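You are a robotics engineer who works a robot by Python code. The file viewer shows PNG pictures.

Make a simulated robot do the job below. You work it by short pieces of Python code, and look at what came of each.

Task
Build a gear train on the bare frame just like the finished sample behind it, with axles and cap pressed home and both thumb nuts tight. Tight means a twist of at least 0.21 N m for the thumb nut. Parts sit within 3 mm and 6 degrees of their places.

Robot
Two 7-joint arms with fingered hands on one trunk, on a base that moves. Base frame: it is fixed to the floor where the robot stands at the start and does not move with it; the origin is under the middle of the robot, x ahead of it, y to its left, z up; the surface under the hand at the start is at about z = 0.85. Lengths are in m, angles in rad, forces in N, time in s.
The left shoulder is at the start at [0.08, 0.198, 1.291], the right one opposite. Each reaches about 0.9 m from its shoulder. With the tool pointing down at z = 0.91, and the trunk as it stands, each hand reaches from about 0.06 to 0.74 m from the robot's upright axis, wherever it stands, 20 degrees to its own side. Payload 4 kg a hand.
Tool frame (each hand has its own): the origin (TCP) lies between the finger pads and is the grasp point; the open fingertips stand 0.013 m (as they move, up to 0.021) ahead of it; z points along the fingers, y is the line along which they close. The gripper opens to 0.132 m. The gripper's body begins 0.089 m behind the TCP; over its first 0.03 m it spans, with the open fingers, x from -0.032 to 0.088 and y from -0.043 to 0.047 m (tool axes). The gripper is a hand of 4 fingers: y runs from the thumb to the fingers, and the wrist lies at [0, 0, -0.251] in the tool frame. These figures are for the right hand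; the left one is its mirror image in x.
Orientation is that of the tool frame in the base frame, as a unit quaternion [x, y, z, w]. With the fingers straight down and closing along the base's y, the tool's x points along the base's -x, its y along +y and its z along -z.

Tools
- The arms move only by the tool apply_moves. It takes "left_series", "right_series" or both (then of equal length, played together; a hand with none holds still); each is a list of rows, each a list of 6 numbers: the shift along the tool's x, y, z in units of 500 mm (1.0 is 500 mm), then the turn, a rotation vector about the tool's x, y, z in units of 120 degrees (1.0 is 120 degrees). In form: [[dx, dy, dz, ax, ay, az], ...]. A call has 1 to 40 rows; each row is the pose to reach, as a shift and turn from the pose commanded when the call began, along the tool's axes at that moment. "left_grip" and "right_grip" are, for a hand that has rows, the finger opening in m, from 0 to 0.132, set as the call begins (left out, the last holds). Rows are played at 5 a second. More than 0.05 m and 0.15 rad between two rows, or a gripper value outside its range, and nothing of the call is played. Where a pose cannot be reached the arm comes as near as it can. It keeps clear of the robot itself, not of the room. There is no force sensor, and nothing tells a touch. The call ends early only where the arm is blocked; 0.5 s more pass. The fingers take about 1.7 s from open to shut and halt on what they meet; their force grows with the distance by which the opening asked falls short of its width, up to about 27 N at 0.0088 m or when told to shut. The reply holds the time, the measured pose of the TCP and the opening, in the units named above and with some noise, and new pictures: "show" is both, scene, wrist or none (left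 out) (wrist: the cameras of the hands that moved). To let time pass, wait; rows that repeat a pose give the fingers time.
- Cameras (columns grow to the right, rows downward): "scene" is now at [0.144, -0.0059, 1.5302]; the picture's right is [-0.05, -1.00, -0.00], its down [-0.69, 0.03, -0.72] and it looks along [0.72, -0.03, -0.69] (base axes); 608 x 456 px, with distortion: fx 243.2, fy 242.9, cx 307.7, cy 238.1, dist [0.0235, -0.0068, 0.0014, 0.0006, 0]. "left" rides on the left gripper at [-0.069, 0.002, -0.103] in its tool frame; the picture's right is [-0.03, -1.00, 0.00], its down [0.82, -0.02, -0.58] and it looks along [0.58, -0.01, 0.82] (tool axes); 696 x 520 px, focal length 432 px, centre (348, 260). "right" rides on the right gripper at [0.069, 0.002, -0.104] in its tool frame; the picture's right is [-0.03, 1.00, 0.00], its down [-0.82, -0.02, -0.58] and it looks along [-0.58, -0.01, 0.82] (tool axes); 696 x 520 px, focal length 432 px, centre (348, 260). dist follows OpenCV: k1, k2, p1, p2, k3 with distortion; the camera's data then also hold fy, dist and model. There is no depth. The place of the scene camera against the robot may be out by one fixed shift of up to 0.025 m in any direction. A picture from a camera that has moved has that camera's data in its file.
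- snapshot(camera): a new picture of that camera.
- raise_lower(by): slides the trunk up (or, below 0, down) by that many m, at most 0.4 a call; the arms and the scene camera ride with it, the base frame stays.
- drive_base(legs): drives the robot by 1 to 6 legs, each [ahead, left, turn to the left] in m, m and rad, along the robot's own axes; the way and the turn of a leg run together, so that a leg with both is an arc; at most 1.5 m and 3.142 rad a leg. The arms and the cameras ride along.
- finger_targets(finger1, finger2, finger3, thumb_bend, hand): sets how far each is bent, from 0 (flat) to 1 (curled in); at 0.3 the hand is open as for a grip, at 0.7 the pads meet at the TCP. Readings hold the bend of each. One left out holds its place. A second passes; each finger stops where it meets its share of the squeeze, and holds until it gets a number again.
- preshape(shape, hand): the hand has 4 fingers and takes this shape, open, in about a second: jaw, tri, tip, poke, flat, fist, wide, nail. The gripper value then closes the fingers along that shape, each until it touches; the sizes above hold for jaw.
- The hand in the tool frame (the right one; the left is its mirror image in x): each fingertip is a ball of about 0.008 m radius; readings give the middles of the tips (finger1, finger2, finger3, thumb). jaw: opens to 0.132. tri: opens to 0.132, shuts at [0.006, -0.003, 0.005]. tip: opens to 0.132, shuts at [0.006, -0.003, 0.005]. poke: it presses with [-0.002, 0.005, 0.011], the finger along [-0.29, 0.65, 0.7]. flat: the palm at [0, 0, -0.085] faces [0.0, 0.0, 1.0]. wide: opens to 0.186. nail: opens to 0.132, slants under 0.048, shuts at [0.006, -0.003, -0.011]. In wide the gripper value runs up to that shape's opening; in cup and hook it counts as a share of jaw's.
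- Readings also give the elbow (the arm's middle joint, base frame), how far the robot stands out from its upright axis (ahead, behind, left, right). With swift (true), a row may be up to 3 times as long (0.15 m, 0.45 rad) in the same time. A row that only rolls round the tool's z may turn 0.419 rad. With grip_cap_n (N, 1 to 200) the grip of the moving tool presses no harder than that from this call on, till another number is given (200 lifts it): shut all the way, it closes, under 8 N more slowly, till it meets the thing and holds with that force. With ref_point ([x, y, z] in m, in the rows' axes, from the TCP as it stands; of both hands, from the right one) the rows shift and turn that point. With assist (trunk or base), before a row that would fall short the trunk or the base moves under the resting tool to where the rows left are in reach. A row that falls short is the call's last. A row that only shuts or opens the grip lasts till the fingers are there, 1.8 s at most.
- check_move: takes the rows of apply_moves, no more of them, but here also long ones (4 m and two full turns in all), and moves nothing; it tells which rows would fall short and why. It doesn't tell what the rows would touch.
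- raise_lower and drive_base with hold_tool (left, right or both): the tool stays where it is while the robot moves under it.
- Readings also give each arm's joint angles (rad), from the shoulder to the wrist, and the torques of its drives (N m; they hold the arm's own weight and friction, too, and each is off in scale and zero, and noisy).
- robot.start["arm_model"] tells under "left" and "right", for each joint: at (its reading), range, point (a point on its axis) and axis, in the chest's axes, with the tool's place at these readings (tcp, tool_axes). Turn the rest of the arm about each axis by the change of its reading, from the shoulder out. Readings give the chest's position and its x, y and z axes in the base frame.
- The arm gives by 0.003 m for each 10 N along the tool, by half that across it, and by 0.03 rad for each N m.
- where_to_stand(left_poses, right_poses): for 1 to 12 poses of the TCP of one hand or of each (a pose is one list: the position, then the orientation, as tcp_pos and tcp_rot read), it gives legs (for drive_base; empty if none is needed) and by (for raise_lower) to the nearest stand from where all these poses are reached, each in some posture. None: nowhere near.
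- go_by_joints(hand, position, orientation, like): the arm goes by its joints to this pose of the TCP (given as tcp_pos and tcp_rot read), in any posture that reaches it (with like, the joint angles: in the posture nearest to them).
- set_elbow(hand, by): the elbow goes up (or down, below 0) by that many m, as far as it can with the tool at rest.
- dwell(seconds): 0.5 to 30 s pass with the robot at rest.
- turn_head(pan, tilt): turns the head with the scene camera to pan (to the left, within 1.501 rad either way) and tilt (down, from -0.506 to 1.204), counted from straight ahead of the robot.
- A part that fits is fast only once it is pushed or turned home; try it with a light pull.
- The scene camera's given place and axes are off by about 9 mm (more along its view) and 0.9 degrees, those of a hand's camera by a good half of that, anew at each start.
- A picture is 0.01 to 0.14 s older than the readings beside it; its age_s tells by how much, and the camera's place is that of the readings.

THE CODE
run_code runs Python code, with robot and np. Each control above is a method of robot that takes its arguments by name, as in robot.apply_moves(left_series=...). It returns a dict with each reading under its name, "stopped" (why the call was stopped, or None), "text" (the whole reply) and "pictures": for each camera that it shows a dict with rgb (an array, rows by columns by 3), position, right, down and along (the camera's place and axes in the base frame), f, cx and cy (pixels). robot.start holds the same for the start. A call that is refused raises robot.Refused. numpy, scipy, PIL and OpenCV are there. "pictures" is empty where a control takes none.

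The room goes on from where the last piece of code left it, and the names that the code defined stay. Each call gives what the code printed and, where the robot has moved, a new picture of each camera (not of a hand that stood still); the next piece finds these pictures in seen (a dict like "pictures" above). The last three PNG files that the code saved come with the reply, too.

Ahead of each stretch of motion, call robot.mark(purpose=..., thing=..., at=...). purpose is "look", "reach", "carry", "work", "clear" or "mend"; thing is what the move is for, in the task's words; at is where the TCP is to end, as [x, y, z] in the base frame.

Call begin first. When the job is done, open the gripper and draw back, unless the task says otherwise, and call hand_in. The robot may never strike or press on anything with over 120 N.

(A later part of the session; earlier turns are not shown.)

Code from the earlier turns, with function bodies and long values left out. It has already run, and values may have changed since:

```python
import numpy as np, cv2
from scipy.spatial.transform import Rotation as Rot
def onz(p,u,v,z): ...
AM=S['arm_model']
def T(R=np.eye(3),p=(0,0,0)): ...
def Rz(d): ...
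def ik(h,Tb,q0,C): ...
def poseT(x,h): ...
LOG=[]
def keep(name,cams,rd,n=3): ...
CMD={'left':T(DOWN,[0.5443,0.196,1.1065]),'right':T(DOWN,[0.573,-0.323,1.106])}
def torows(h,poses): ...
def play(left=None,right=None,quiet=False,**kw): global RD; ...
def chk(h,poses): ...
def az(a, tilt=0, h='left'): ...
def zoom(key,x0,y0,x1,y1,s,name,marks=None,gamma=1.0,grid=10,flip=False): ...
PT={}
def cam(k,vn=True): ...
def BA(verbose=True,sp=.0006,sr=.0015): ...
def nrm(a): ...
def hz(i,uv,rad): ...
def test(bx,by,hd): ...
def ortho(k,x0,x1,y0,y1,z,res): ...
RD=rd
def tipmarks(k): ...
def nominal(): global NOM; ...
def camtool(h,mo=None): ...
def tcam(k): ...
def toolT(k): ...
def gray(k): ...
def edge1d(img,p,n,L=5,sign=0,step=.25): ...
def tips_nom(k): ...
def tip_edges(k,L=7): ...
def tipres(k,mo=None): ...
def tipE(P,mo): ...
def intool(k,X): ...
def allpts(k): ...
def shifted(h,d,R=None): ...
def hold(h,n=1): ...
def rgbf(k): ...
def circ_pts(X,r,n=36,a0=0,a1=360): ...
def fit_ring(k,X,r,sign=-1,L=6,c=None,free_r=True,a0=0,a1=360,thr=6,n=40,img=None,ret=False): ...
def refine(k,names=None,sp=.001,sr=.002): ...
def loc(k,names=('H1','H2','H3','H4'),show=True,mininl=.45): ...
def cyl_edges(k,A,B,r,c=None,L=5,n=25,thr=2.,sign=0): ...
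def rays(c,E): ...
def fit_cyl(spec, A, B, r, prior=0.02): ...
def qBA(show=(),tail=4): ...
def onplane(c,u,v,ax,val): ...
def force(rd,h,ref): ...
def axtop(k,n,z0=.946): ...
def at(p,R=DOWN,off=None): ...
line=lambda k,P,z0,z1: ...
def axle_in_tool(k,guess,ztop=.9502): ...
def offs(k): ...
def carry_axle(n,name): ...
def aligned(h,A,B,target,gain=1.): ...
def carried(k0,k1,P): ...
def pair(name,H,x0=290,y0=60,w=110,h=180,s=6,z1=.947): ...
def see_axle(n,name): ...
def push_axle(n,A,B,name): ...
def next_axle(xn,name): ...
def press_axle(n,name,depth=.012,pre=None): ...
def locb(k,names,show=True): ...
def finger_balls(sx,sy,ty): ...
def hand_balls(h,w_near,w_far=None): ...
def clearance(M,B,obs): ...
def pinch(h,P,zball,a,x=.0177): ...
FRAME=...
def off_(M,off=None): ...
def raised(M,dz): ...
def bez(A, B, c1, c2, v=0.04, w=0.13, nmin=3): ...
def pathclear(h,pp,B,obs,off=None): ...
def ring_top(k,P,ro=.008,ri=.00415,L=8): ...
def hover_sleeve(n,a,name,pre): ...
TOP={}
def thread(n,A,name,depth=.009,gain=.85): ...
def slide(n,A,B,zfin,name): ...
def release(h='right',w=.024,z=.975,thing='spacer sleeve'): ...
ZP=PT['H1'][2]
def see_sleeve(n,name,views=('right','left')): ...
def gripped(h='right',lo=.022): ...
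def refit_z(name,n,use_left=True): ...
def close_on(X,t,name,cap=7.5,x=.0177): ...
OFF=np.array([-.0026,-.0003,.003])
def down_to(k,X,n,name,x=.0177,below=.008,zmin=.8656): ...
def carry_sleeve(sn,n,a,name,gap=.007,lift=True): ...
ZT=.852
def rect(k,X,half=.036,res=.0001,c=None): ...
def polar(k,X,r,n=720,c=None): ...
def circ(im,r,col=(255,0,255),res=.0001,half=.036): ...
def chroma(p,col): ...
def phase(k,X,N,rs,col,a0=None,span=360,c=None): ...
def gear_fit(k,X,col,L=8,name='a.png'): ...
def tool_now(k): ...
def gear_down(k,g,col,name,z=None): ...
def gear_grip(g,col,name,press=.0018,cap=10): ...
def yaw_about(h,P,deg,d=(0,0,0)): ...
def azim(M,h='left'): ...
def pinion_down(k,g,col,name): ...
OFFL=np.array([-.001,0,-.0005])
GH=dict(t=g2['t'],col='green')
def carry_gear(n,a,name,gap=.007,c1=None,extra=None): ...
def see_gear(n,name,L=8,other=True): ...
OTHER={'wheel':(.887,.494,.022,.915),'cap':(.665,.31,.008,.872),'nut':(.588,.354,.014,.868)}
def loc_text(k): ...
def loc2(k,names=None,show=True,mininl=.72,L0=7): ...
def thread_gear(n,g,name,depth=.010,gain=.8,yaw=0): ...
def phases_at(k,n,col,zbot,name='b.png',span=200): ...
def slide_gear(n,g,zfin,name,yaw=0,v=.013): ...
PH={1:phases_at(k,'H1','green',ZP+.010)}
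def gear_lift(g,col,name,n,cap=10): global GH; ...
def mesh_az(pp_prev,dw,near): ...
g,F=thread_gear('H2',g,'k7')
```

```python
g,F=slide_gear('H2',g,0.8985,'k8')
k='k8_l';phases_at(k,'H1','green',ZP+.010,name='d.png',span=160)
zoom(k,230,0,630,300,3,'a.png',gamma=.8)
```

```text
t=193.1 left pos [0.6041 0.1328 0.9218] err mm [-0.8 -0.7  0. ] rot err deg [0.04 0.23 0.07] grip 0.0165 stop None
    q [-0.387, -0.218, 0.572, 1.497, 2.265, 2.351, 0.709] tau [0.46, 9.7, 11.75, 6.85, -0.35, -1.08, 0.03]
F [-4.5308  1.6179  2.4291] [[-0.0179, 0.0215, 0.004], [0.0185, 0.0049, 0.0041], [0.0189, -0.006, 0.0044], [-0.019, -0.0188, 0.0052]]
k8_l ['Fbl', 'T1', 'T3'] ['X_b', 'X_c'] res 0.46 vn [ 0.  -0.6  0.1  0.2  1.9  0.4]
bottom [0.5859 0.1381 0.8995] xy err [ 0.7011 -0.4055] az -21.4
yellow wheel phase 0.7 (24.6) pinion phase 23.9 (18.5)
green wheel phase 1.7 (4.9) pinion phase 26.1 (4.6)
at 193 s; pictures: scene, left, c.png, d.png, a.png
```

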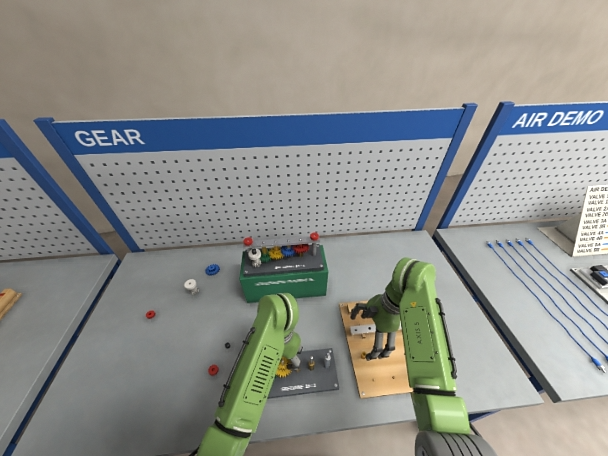

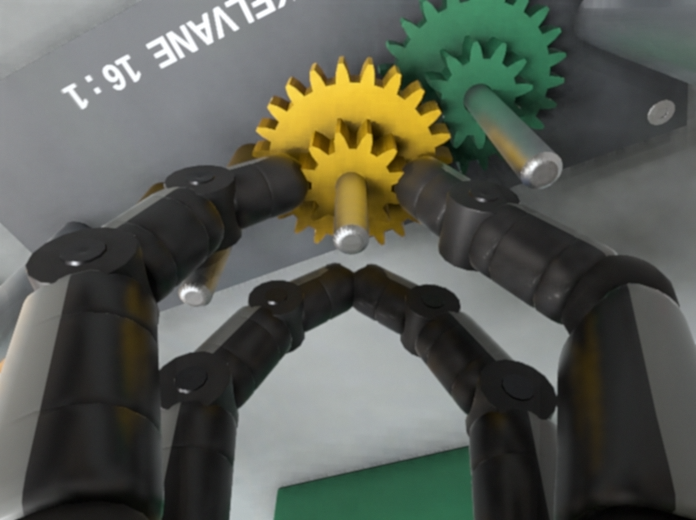

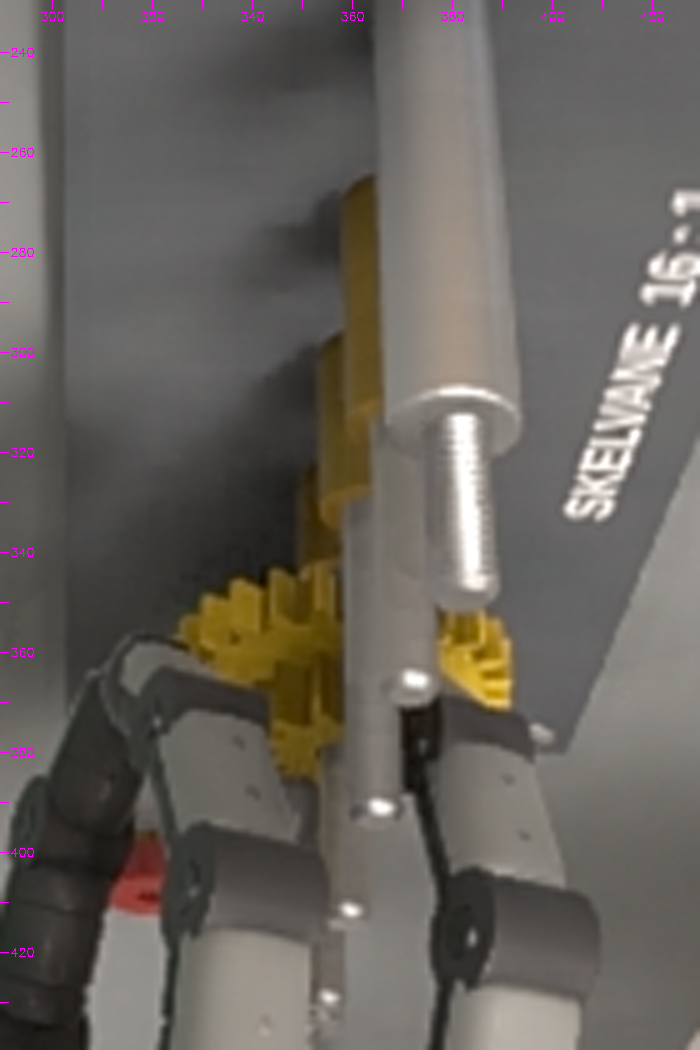

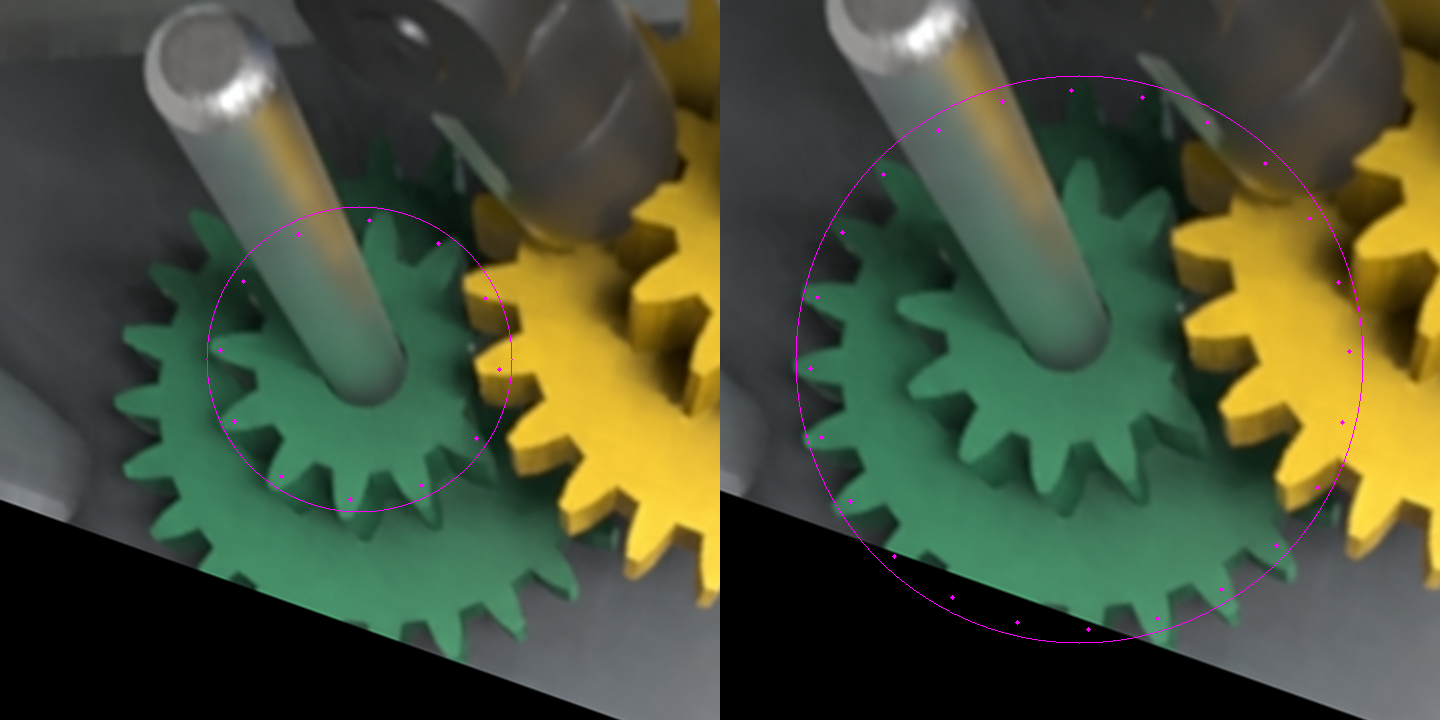

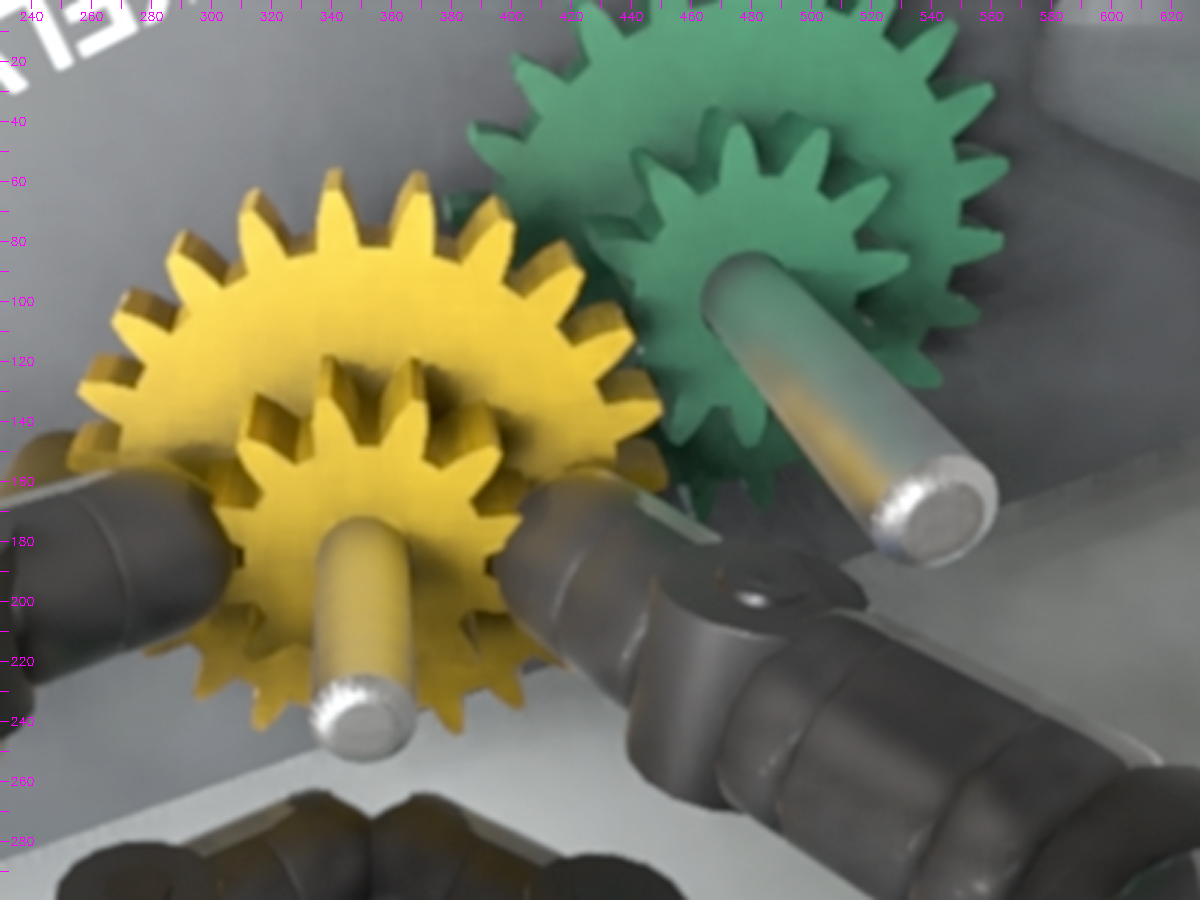

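```python
g,F=slide_gear('H2',g,ZP+.020-.0003,'k9',v=.005)
k='k9_l';zoom(k,230,0,630,300,3,'a.png',gamma=.8)
```

```text
t=194.2 left pos [0.6042 0.1337 0.9085] err mm [-0.2 -0.1  0.4] rot err deg [0.02 0.11 0.07] grip 0.0156 stop None
    q [-0.384, -0.209, 0.531, 1.496, 2.309, 2.288, 0.749] tau [0.71, 7.76, 10.13, 5.87, -0.55, -0.47, -0.02]
F [ 3.0124 -1.8353  0.703 ] [[-0.0175, 0.0212, 0.005], [0.0176, 0.0053, 0.006], [0.0189, -0.006, 0.0044], [-0.0186, -0.018, 0.0051]]
k9_l ['Fbl', 'T1', 'T3'] ['X_b', 'X_c'] res 1.43 vn [-0.7 -0.7  0.5  1.1  1.7  0.9]
bottom [0.5857 0.1389 0.8861] xy err [0.5807 0.5103] az -21.5
yellow wheel phase 0.4 (26.4) pinion phase 22.6 (19.1)
at 194 s; pictures: scene, left, b.png, c.png, a.png
```

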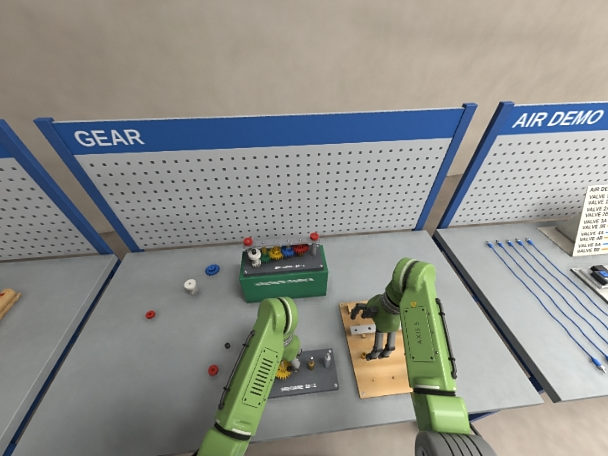

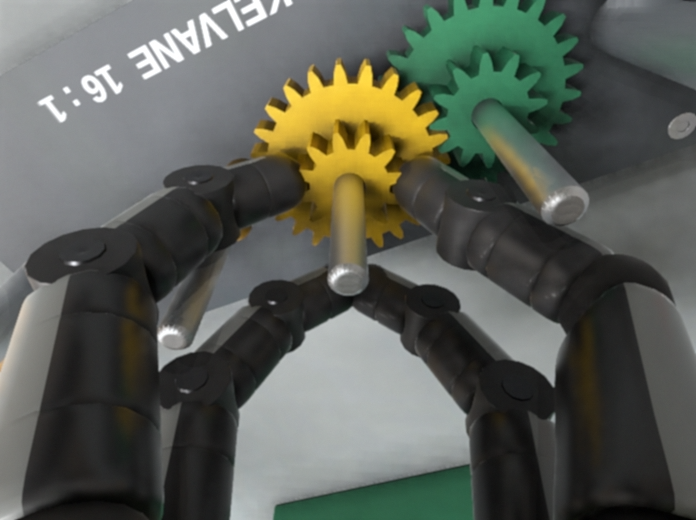

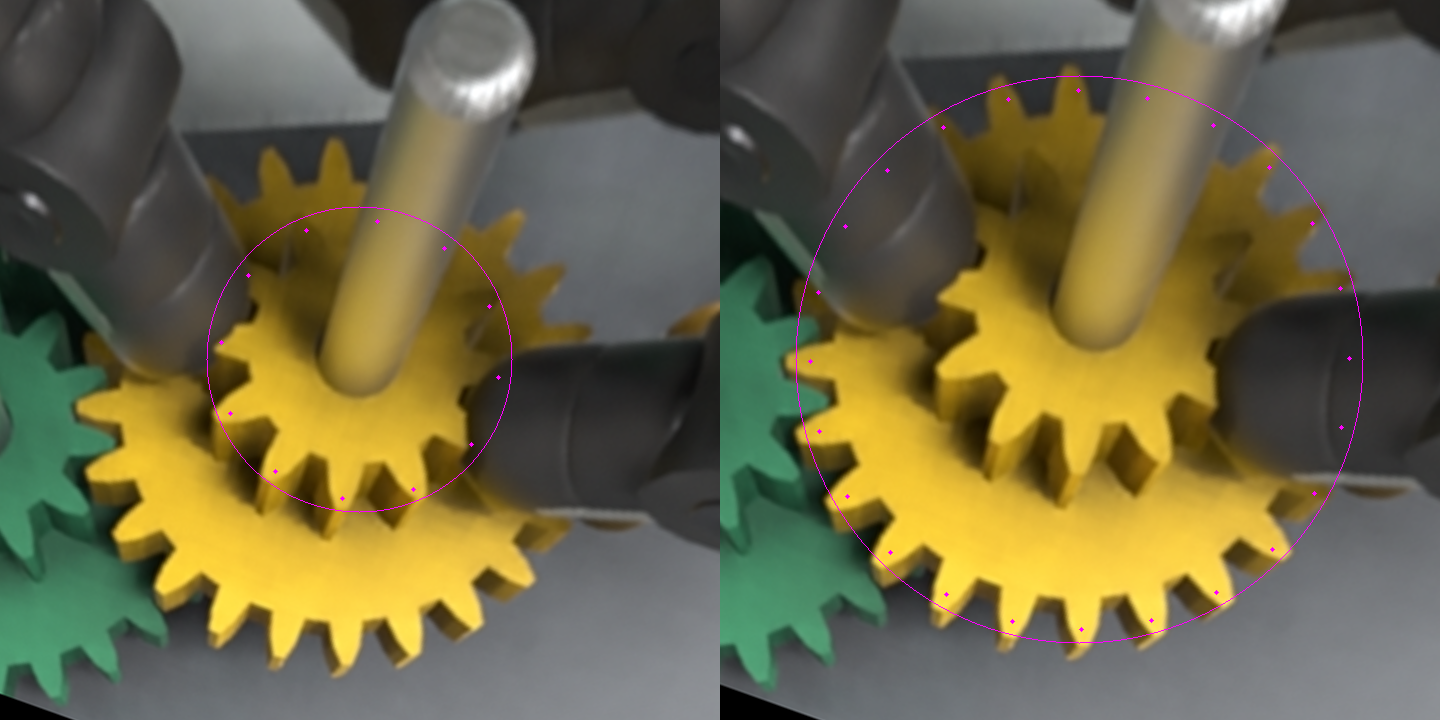

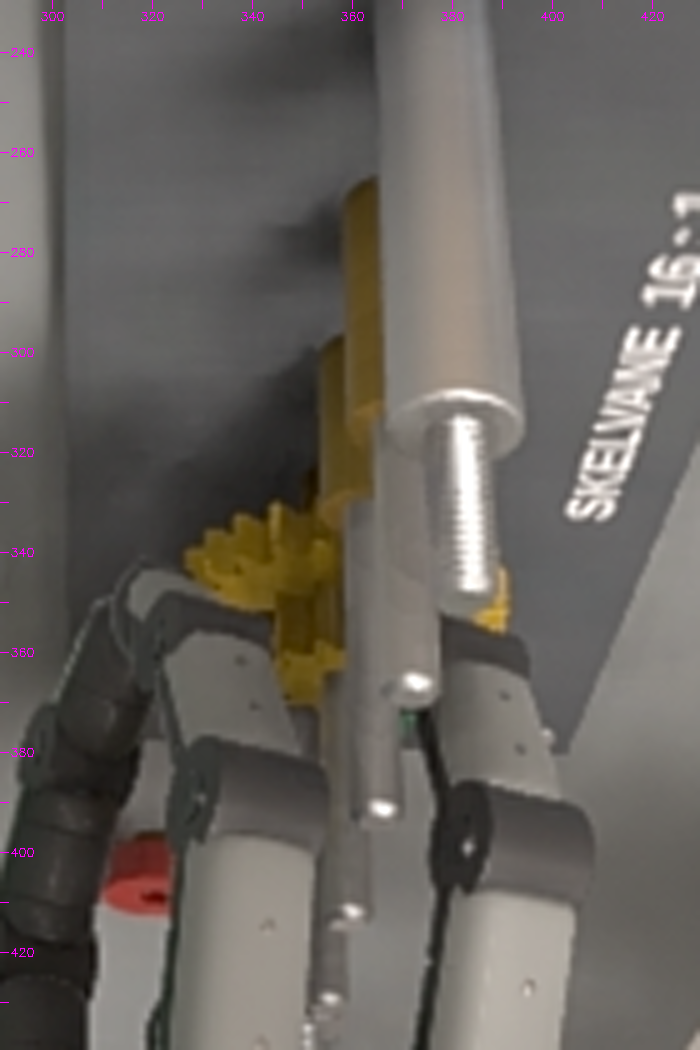

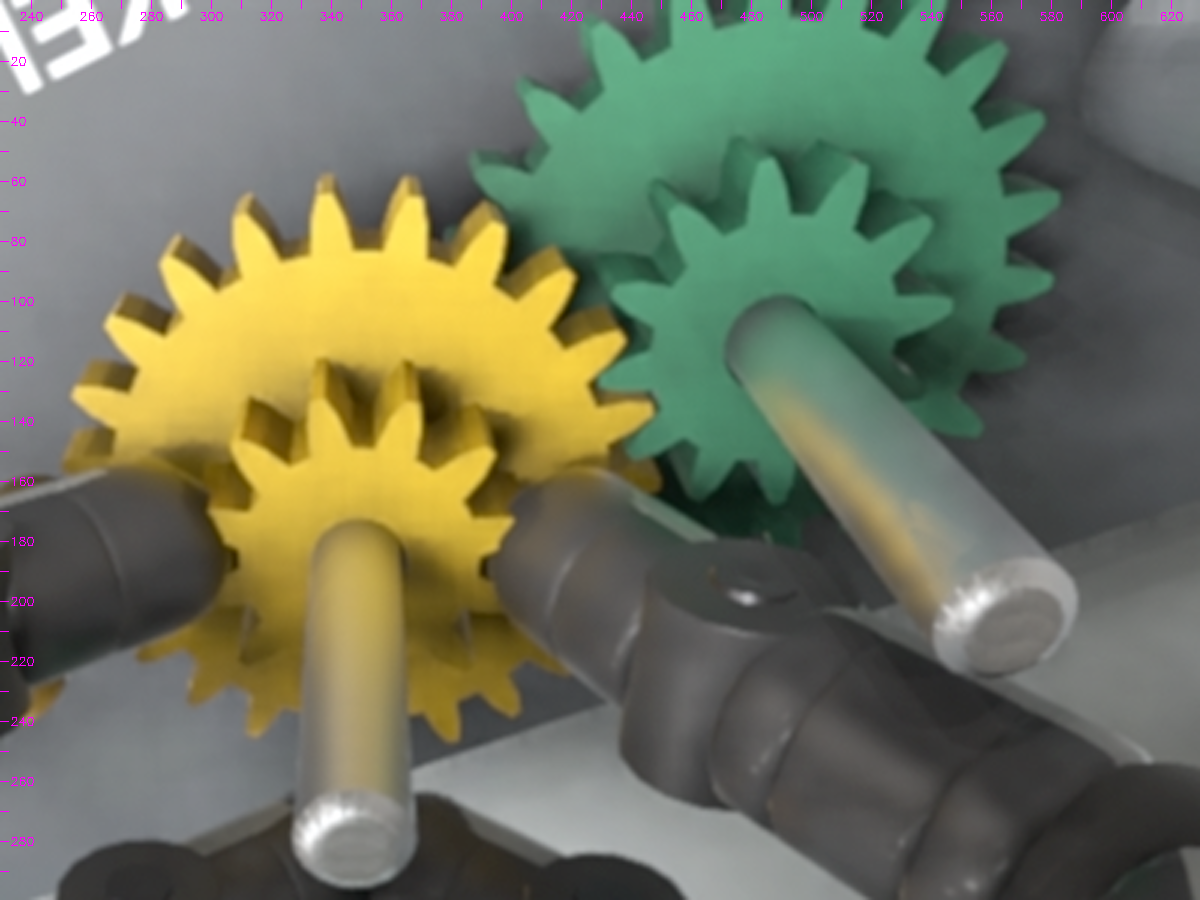

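```python
obs={k:v for k,v in FRAME.items() if k not in('s1','s2','g1','p1')}
M=CMD['left'].copy();M[:3,3]+=OFFL
print([clearance(raised(M,dz),hand_balls('left',.034),obs) for dz in (0,.01,.02,.03,.04,.05)])
release('left',w=.034,z=.985,thing='yellow gear')
FRAME['g2']=(TOP['H2'][0],TOP['H2'][1],.0284,ZP+.028);FRAME['p2']=(TOP['H2'][0],TOP['H2'][1],.0153,ZP+.039)
keep('l1',['left','right'],RD);k='l1_l';loc2(k,mininl=.7);PH[2]=phases_at(k,'H2','yellow',ZP+.020)
def pose7(M): return [float(x) for x in np.r_[M[:3,3],Rot.from_matrix(M[:3,:3]).as_quat()]]
BL=np.array([.991,.450,ZT+.019])
Lp=[pinch('left',BL,.868,-81),pinch('left',BL,1.0,-85),pinch('left',TOP['H3'],.91,-21),pinch('left',TOP['H3'],.98,-21)]
print(robot.where_to_stand(left_poses=[pose7(M) for M in Lp])['text'])
Lp+=[pinch('left',(.887,.494),.90,0),pinch('left',TOP['PIN'] if 'PIN' in TOP else PT['PIN'],.92,0)]
print(robot.where_to_stand(left_poses=[pose7(M) for M in Lp])['text'])
```

```text
[(0.0037, 'H3'), (0.0037, 'H3'), (0.0037, 'H3'), (0.004200000000000001, 'H3'), (0.0063, 'H1'), (0.009699999999999999, 'H1')]
l1_l ['Ffr', 'Fbl', 'T1', 'T2', 'PLs2'] ['X_b', 'X_c'] res 1.5 vn [-0.9 -1.2 -0.7 -0.8  1.2  0. ]
yellow wheel phase 12.8 (31.2) pinion phase 20.5 (19.3)
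legs: [[0.225, 0.075, 0.0], [0.0, 0.0, -0.262]]
by: -0.1
legs: [[0.225, 0.075, 0.0]]
by: -0.1
at 197 s; pictures: scene, left, b.png
```

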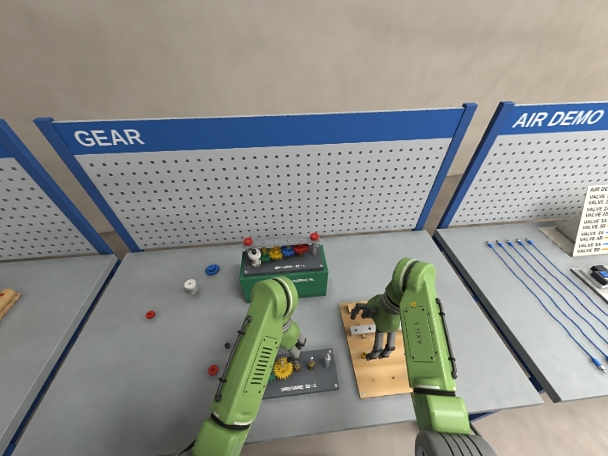

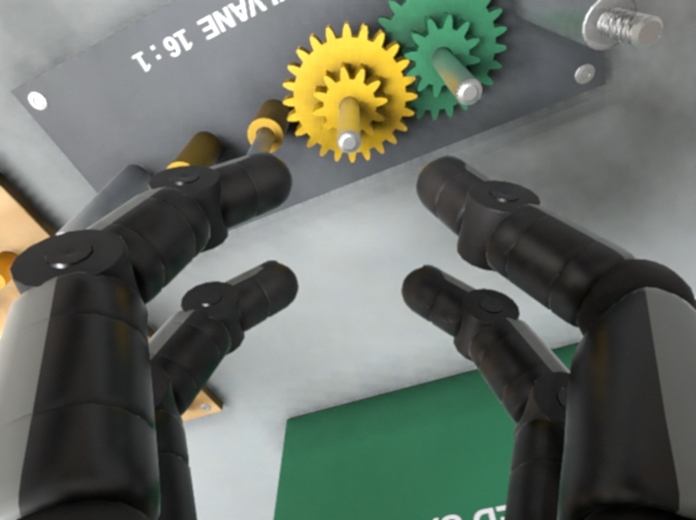

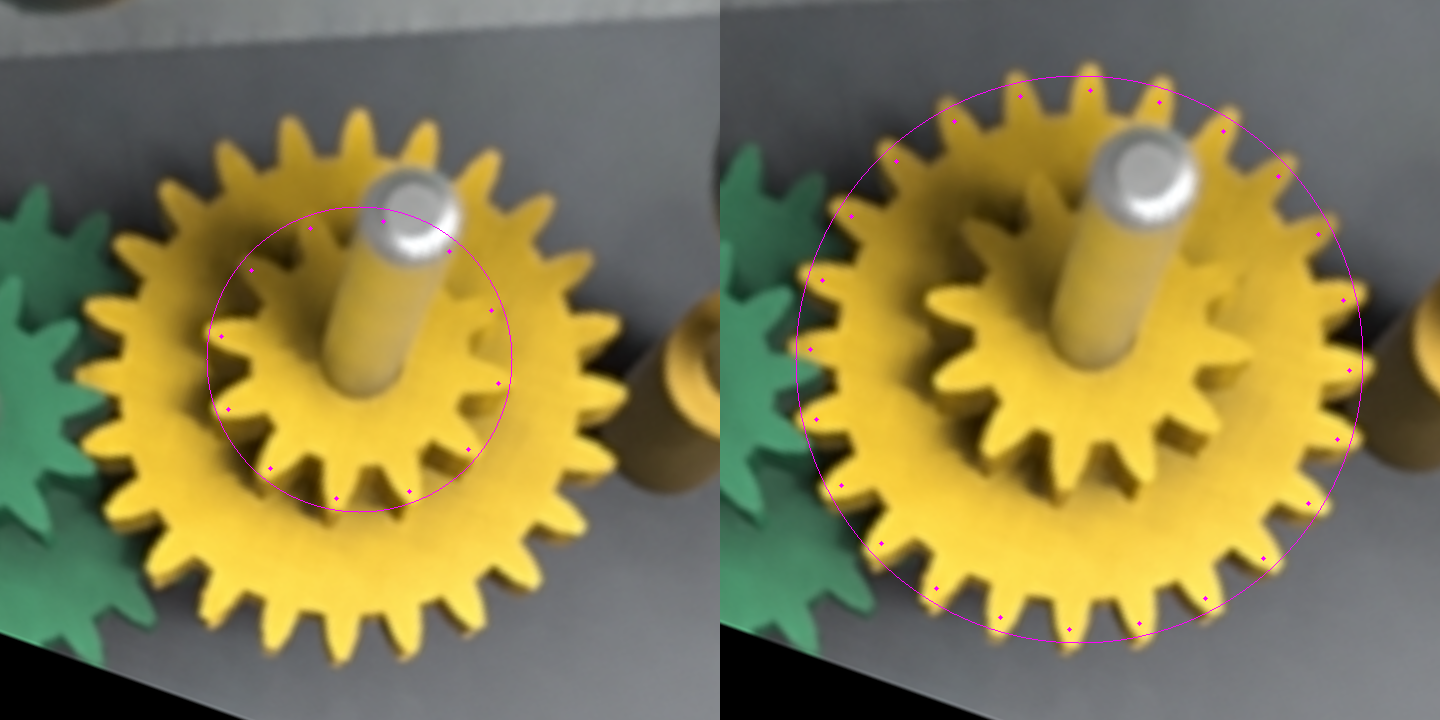

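```python
def chest_at(x,y,hd,z): return T(Rz(hd),[x+.003,y,z])
ql=np.array(RD['left_joint angles'])
def ikpath(h,poses,q,C):
    out=[]
    for M in poses:
        q,e,er=ik(h,M,q,C);out.append((round(e,1),round(er,1),np.round(q,2).tolist()))
    return out
print(AM['left']['range'])
for st in [(0.311,0.198,-10),(0.32,0.22,-15),(0.33,0.20,-15)]:
  for z in (1.43,1.38,1.33):
    C=chest_at(*st,z);sh=(C@[.08,.198,0,1])[:2]
    r=ikpath('left',[pinch('left',BL,1.0,-40),pinch('left',BL,1.0,-85),pinch('left',BL,.868,-81),pinch('left',TOP['H3'],.98,-21),pinch('left',TOP['H3'],.91,-21),pinch('left',PT['PIN'],.93,20)],ql,C)
    print(st,z,np.round(sh,3),[(a,b) for a,b,c in r],r[2][2],r[3][2],r[5][2])
```

```text
[[-1.8675, 1.8675], [-1.15192, 2.16421], [-0.45379, 1.65806], [0.03491, 2.56563], [-2.86234, 2.86234], [-2.86234, 2.86234], [-3.00197, 3.00197]]
(0.311, 0.198, -10) 1.43 [0.427 0.379] [(np.float64(0.0), np.float64(0.0)), (np.float64(0.0), np.float64(0.0)), (np.float64(1.0), np.float64(0.3)), (np.float64(95.5), np.float64(34.1)), (np.float64(81.7), np.float64(29.4)), (np.float64(124.2), np.float64(44.5))] [0.27, 1.08, -0.21, 0.33, 2.74, 1.41, -0.34] [-0.84, 1.42, -0.44, 0.04, 2.49, 1.98, 1.57] [-0.68, 1.2, -0.44, 0.04, 2.52, 1.93, 2.15]
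(0.311, 0.198, -10) 1.38 [0.427 0.379] [(np.float64(0.0), np.float64(0.0)), (np.float64(0.0), np.float64(0.0)), (np.float64(0.0), np.float64(0.0)), (np.float64(0.0), np.float64(0.0)), (np.float64(0.0), np.float64(0.0)), (np.float64(0.0), np.float64(0.0))] [0.27, 0.75, 0.18, 0.54, 2.59, 1.78, -0.49] [-0.84, -0.5, 1.18, 1.37, 1.86, 2.85, 0.93] [-0.68, -0.76, 0.8, 1.95, 2.02, 2.67, 1.66]
(0.311, 0.198, -10) 1.33 [0.427 0.379] [(np.float64(0.0), np.float64(0.0)), (np.float64(0.0), np.float64(0.0)), (np.float64(0.0), np.float64(0.0)), (np.float64(0.0), np.float64(0.0)), (np.float64(0.0), np.float64(0.0)), (np.float64(0.0), np.float64(0.0))] [0.27, 0.66, 0.38, 0.59, 2.48, 1.99, -0.59] [-0.84, -0.65, 1.58, 1.13, 1.86, 2.85, 0.93] [-0.68, -0.98, 1.19, 1.82, 1.91, 2.79, 1.55]
(0.32, 0.22, -15) 1.43 [0.452 0.391] [(np.float64(0.0), np.float64(0.0)), (np.float64(0.0), np.float64(0.0)), (np.float64(0.0), np.float64(0.0)), (np.float64(0.0), np.float64(0.0)), (np.float64(0.0), np.float64(0.0)), (np.float64(0.0), np.float64(0.0))] [0.34, 0.67, 0.16, 0.57, 2.63, 1.68, -0.43] [-0.83, -0.3, 0.71, 1.63, 1.92, 2.79, 1.07] [-0.72, -0.58, 0.41, 2.08, 2.18, 2.47, 1.94]
(0.32, 0.22, -15) 1.38 [0.452 0.391] [(np.float64(0.0), np.float64(0.0)), (np.float64(0.0), np.float64(0.0)), (np.float64(0.0), np.float64(0.0)), (np.float64(0.0), np.float64(0.0)), (np.float64(0.0), np.float64(0.0)), (np.float64(0.0), np.float64(0.0))] [0.34, 0.55, 0.36, 0.65, 2.53, 1.9, -0.53] [-0.83, -0.51, 1.18, 1.38, 1.86, 2.85, 1.01] [-0.72, -0.76, 0.78, 1.98, 2.02, 2.67, 1.78]
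(0.32, 0.22, -15) 1.33 [0.452 0.391] [(np.float64(0.0), np.float64(0.0)), (np.float64(0.0), np.float64(0.0)), (np.float64(0.0), np.float64(0.0)), (np.float64(0.0), np.float64(0.0)), (np.float64(0.0), np.float64(0.0)), (np.float64(0.0), np.float64(0.0))] [0.34, 0.48, 0.55, 0.65, 2.44, 2.07, -0.62] [-0.83, -0.67, 1.59, 1.14, 1.86, 2.85, 1.01] [-0.72, -0.98, 1.17, 1.85, 1.9, 2.8, 1.66]
(0.33, 0.2, -15) 1.43 [0.462 0.371] [(np.float64(0.0), np.float64(0.0)), (np.float64(0.0), np.float64(0.0)), (np.float64(0.0), np.float64(0.0)), (np.float64(0.0), np.float64(0.0)), (np.float64(0.0), np.float64(0.0)), (np.float64(0.0), np.float64(0.0))] [0.38, 0.6, 0.22, 0.61, 2.62, 1.72, -0.48] [-0.83, -0.38, 0.72, 1.7, 1.9, 2.81, 1.05] [-0.7, -0.64, 0.38, 2.15, 2.21, 2.43, 1.96]
(0.33, 0.2, -15) 1.38 [0.462 0.371] [(np.float64(0.0), np.float64(0.0)), (np.float64(0.0), np.float64(0.0)), (np.float64(0.0), np.float64(0.0)), (np.float64(0.0), np.float64(0.0)), (np.float64(0.0), np.float64(0.0)), (np.float64(0.0), np.float64(0.0))] [0.38, 0.49, 0.41, 0.68, 2.52, 1.93, -0.58] [-0.83, -0.61, 1.22, 1.45, 1.86, 2.85, 1.01] [-0.7, -0.83, 0.75, 2.06, 2.06, 2.63, 1.8]
(0.33, 0.2, -15) 1.33 [0.462 0.371] [(np.float64(0.0), np.float64(0.0)), (np.float64(0.0), np.float64(0.0)), (np.float64(0.0), np.float64(0.0)), (np.float64(0.0), np.float64(0.0)), (np.float64(0.0), np.float64(0.0)), (np.float64(0.0), np.float64(0.0))] [0.38, 0.42, 0.61, 0.66, 2.43, 2.09, -0.67] [-0.83, -0.79, 1.62, 1.23, 1.86, 2.85, 1.01] [-0.7, -1.05, 1.13, 1.95, 1.93, 2.77, 1.67]
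at 197 s; pictures: none, as the robot has not moved
```

```python
def baseT(rd=None):
    x,y,h=(rd or RD)['robot x, y, heading'];return T(Rz(np.degrees(h)),[x,y,0])
def chk_at(st,dz,h,poses):
    D=baseT()@np.linalg.inv(T(Rz(st[2]),[st[0],st[1],dz]))
    pp=[];A=CMD[h]
    pp=[D@M for M in poses]
    t=robot.check_move(**{h+'_series':torows(h,pp)})['text'];return t.split('\nleft fingertips')[0].split('\nright fingertips')[0][:330]
for st,dz in [((0.311,0.198,-10),-.05),((0.29,0.30,-20),-.05),((0.29,0.30,-20),0),((0.28,0.33,-25),-.05),((0.30,0.27,-15),-.05)]:
    C=chest_at(*st,1.43+dz);print(st,dz,np.round((C@[.08,.198,0,1])[:2],3),np.round((C@[.08,-.198,0,1])[:2],3))
    print('  L1',chk_at(st,dz,'left',[pinch('left',BL,1.0,-85),pinch('left',BL,.868,-81),pinch('left',(.75,.36),1.03,-50),pinch('left',TOP['H3'],.98,-21),pinch('left',TOP['H3'],.91,-21),pinch('left',TOP['H4'],.98,-21),pinch('left',TOP['H4'],.92,29)]))
    print('  L2',chk_at(st,dz,'left',[pinch('left',(.887,.494),.90,0),pinch('left',PT['PIN'],1.02,0),pinch('left',PT['PIN'],.92,0),pinch('left',(.795,.618),.865,0),pinch('left',PT['PL'],.97,0),pinch('left',PT['PR'],.97,0)]))
    print('  R',chk_at(st,dz,'right',[pinch('right',PT['Sd'],.89,0),pinch('right',PT['H1'],.99,0),pinch('right',PT['Sc'],.866,0),pinch('right',PT['H4'],.95,0),pinch('right',PT['B3'],.87,0),pinch('right',PT['PR'],.97,0)]))
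```

```text
(0.311, 0.198, -10) -0.05 [0.427 0.379] [ 0.358 -0.011]
  L1 every row is in reach
  L2 left hand would fall short: row 4 (row 4: the arm would meet the robot's body; short by 0.296 m and 0.0 rad; another posture of the arm reaches the last pose; with assist the robot looks for a place from which the rows are in reach)
  R right hand would fall short: row 2, 3 (row 2: the arm would meet the other arm; short by 0.005 m and 0.0 rad; another posture of the arm reaches the last pose; with assist the robot looks for a place from which the rows are in reach)
(0.29, 0.3, -20) -0.05 [0.436 0.459] [0.3   0.087]
  L1 every row is in reach
  L2 left hand would fall short: row 4 (row 4: the arm would meet the robot's body; short by 0.257 m and 0.0 rad; no clear posture reaches the last pose from here; it does with the base -0.1 m ahead and 0.0 to the left; it does with the tool turned by [-0.105, -0.244, 0.0] rad about the base axes; with assist the robot looks for a pl
  R every row is in reach
(0.29, 0.3, -20) 0 [0.436 0.459] [0.3   0.087]
  L1 every row is in reach
  L2 left hand would fall short: row 6 (row 6: the arm would meet the other arm; short by 0.008 m and 0.0 rad; no clear posture reaches the last pose from here; it does with the base -0.071 m ahead and -0.071 to the left; it does with the tool turned by [-0.105, -0.244, 0.0] rad about the base axes; with assist the robot looks for a 
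  R every row is in reach
(0.28, 0.33, -25) -0.05 [0.439 0.476] [0.272 0.117]
  L1 every row is in reach
  L2 left hand would fall short: row 4 (row 4: the arm would meet the robot's body; short by 0.265 m and 0.0 rad; another posture of the arm reaches the last pose; with assist the robot looks for a place from which the rows are in reach)
  R every row is in reach
(0.3, 0.27, -15) -0.05 [0.432 0.441] [0.329 0.058]
  L1 every row is in reach
  L2 left hand would fall short: row 4, 6 (row 4: the arm would meet the robot's body; short by 0.253 m and 0.0 rad; no clear posture reaches the last pose from here; it does with the base -0.071 m ahead and -0.071 to the left; it does with the tool turned by [-0.122, -0.227, 0.0] rad about the base axes; with assist the robot looks 
  R every row is in reach
at 197 s; pictures: scene
```

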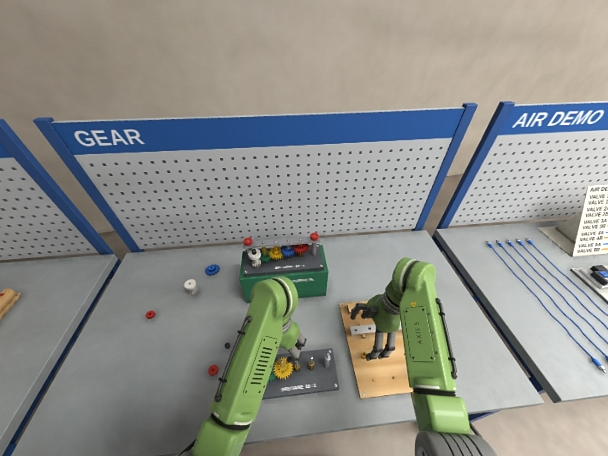

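```python
def leg_to(st):
    x,y,h=RD['robot x, y, heading'];th=np.radians(st[2])-h;d=Rz(-np.degrees(h))[:2,:2]@np.array([st[0]-x,st[1]-y])
    Vm=np.eye(2) if abs(th)<1e-4 else np.array([[np.sin(th),-(1-np.cos(th))],[1-np.cos(th),np.sin(th)]])/th
    a=np.linalg.solve(Vm,d);return [float(a[0]),float(a[1]),float(th)]
def after_drive(rd,B0,held=()):
    global RD
    RD=rd;LOG.append(rd);D=baseT(rd)@np.linalg.inv(B0)
    for h in('left','right'):
        M=poseT(rd,h);P=CMD[h] if h in held else D@CMD[h]
        print(h,'meas',M[:3,3],'pred cmd',P[:3,3],'rot diff',np.round(np.degrees(Rot.from_matrix(M[:3,:3]@P[:3,:3].T).as_rotvec()),2));CMD[h]=P.copy()
    print(rd['robot x, y, heading'],rd['chest position'],rd['stopped'],rd['stands out'])
leg=leg_to((0.285,0.30,-20));print(leg)
robot.mark(purpose='reach',thing='blue gear',at=list(pinch('left',BL,.868,-81)[:3,3]))
B0=baseT();rd=robot.drive_base(legs=[leg],hold_tool='right');after_drive(rd,B0,('right',));print(rd['text'][:500])
keep('l2',['scene','left','right'],RD);zoom('l2_s',0,100,608,456,2,'a.png')
```

```text
[0.05292056599852258, 0.24357909268651787, -0.3510658503988659]
left meas [0.6945 0.2142 0.9831] pred cmd [0.6968 0.214  0.985 ] rot diff [0.19 0.17 0.49]
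right meas [ 0.6301 -0.1051  0.9855] pred cmd [ 0.635 -0.1    0.985] rot diff [ 0.31  0.37 -0.13]
[0.2877, 0.2998, -0.357] [0.2889, 0.2963, 1.4313] None [0.557, 0.275, 0.288, 0.372]
time: 202.1
left_tcp_pos: [0.6945, 0.2142, 0.9831]
left_tcp_rot: [0.935, -0.355, -0.002, -0.001]
left_grip_width: 0.0339
left_shape: jaw
left_bend: [0.6, 0.6, 0.6, 0.6]
left_fingertips: [[-0.0173, 0.0244, 0.0055], [0.018, 0.0243, 0.0051], [0.0184, -0.0241, 0.0049], [-0.0196, -0.0255, 0.0042]]
left_joint angles: [-0.386, -0.305, 0.813, 1.484, 2.042, 2.641, 0.485]
left_joint torques: [-0.59, 7.87, 11.89, 5.96, -0.1, -0.13, 0.08]
left_elbow: [0.479, 0.411, 1.1419]
right_tcp_pos: [0.6301, -0.1051, 0
at 202 s; pictures: scene, right, left, a.png
```

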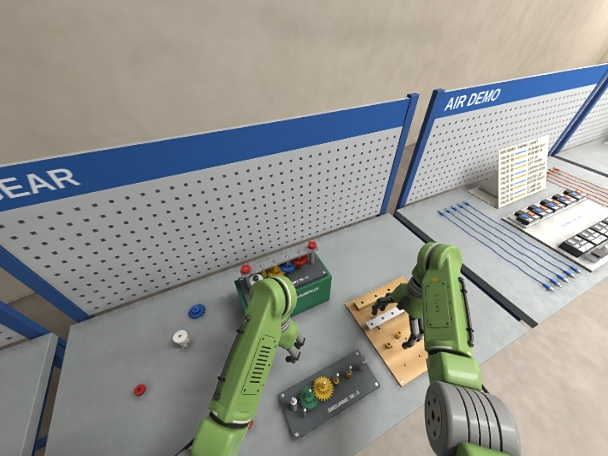

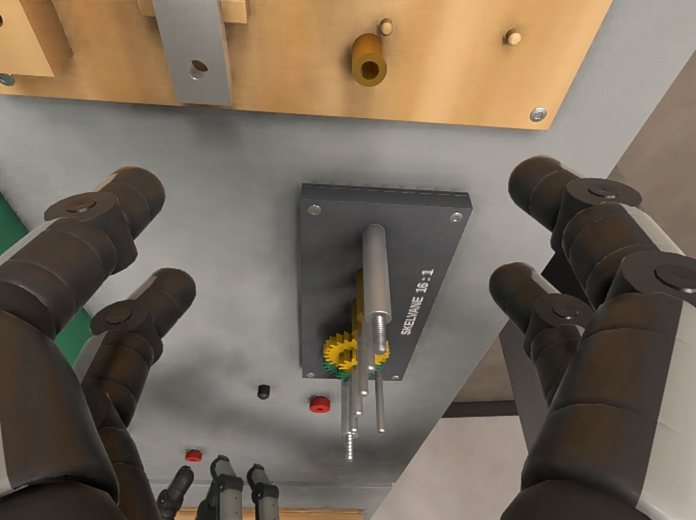

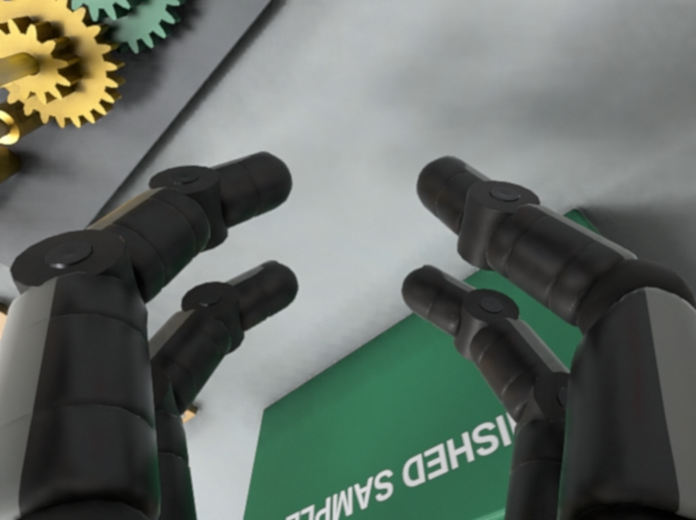

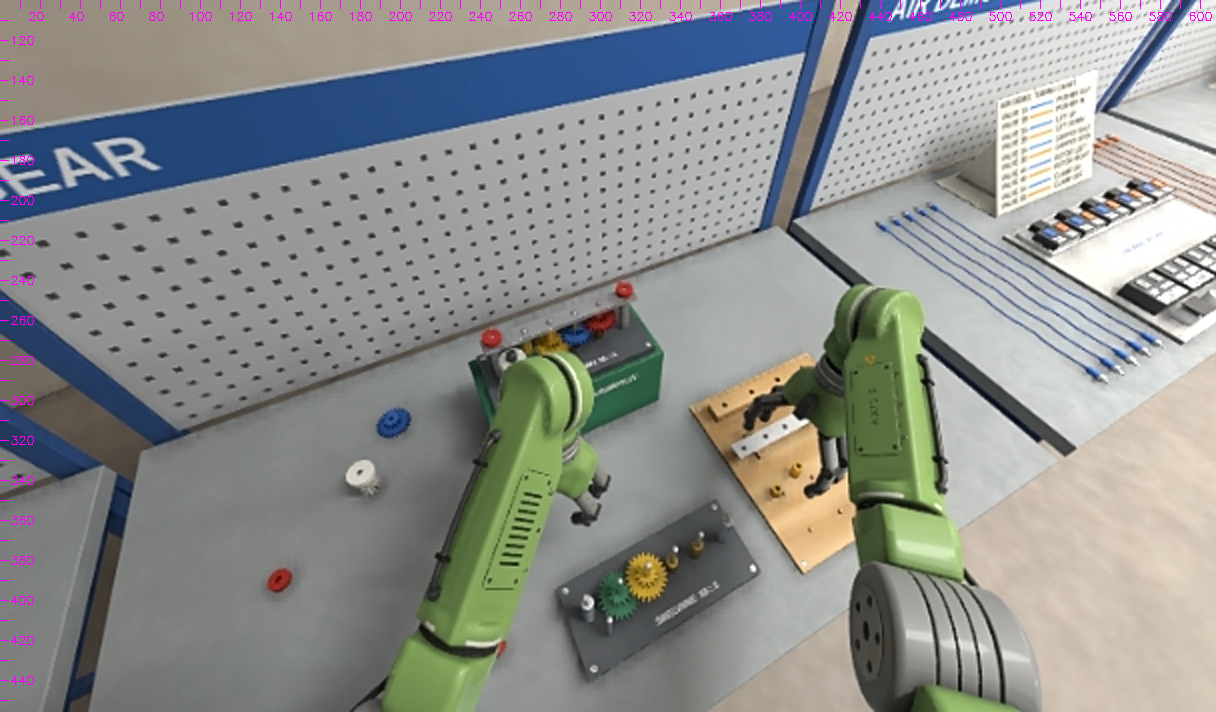

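```python
loc2('l2_r',mininl=.6)
M=poseT(RD,'right');CMD['right'][:3,3]=(toolT('l2_r')[:3,3]*.6+M[:3,3]*.4)-OFF;print(CMD['right'][:3,3])
CMD['left'][:3,:3]=Rz(.3)@CMD['left'][:3,:3];CMD['left'][:3,3]=np.array([.696,.2141,.9845])
c=cam('l2_s');print('blue',onz(c,196.5,310.5,ZT+.012))
BOX={'box%d_%d'%(i,j):(0.90+(-.063)*(y-.135)+x,y,.03,1.0 if abs(x)>.03 else 1.115) for i,x in enumerate((-.04,0,.04)) for j,y in enumerate(np.linspace(.015,.255,13))}
G=off_(T(az(-87),[1.01,.445,.995]),OFFL)
pp=bez(CMD['left'],G,[.0,.17,.02],[-.17,.015,.01],v=.045)
Bs=np.vstack([hand_balls('left',.08),[[x,y,z,.02] for x in(-.07,-.03,.015) for y in(-.03,.03) for z in(-.1,-.14,-.2)]])
print(pathclear('left',pp,Bs,{**FRAME,**OTHER,**BOX},OFFL));chk('left',pp)
c_=pathclear('left',pp,Bs,BOX,OFFL);print(c_);assert c_[0]>.03
rd=play(left=pp,left_grip=.08)
keep('l3',['left'],RD);zoom('l3_l',0,0,696,520,2,'a.png',gamma=.8)
```

```text
l2_r ['Ffr', 'Fbl', 'Fbr', 'TR', 'PRs2'] ['X_a', 'X_b', 'X_c'] res 0.63 vn [-0.2  0.   0.3 -0.2 -0.5  0.4]
[ 0.633  -0.1045  0.982 ]
blue [0.9903 0.4495 0.864 ]
(0.060399999999999995, 'box0_12', 0)
every row is in reach
left fingertips at the last pose, as now bent (base frame): [[0.982, 0.462, 0.991], [0.984, 0.426, 0.991], [1.033, 0.428, 0.991], [1.032, 0.465, 0.991]]
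(0.060399999999999995, 'box0_12', 0)
t=205.3 left pos [1.0095 0.4442 0.9949] err mm [-1.5 -0.8 -0.6] rot err deg [ 0.25 -0.07 -0.08] grip 0.0789 stop None
    q [0.335, 0.663, 0.431, 0.567, 2.456, 2.037, -0.613] tau [0.37, 19.1, 14.18, 6.81, -0.22, -0.13, 0.02]
at 205 s; pictures: scene, left, a.png
```

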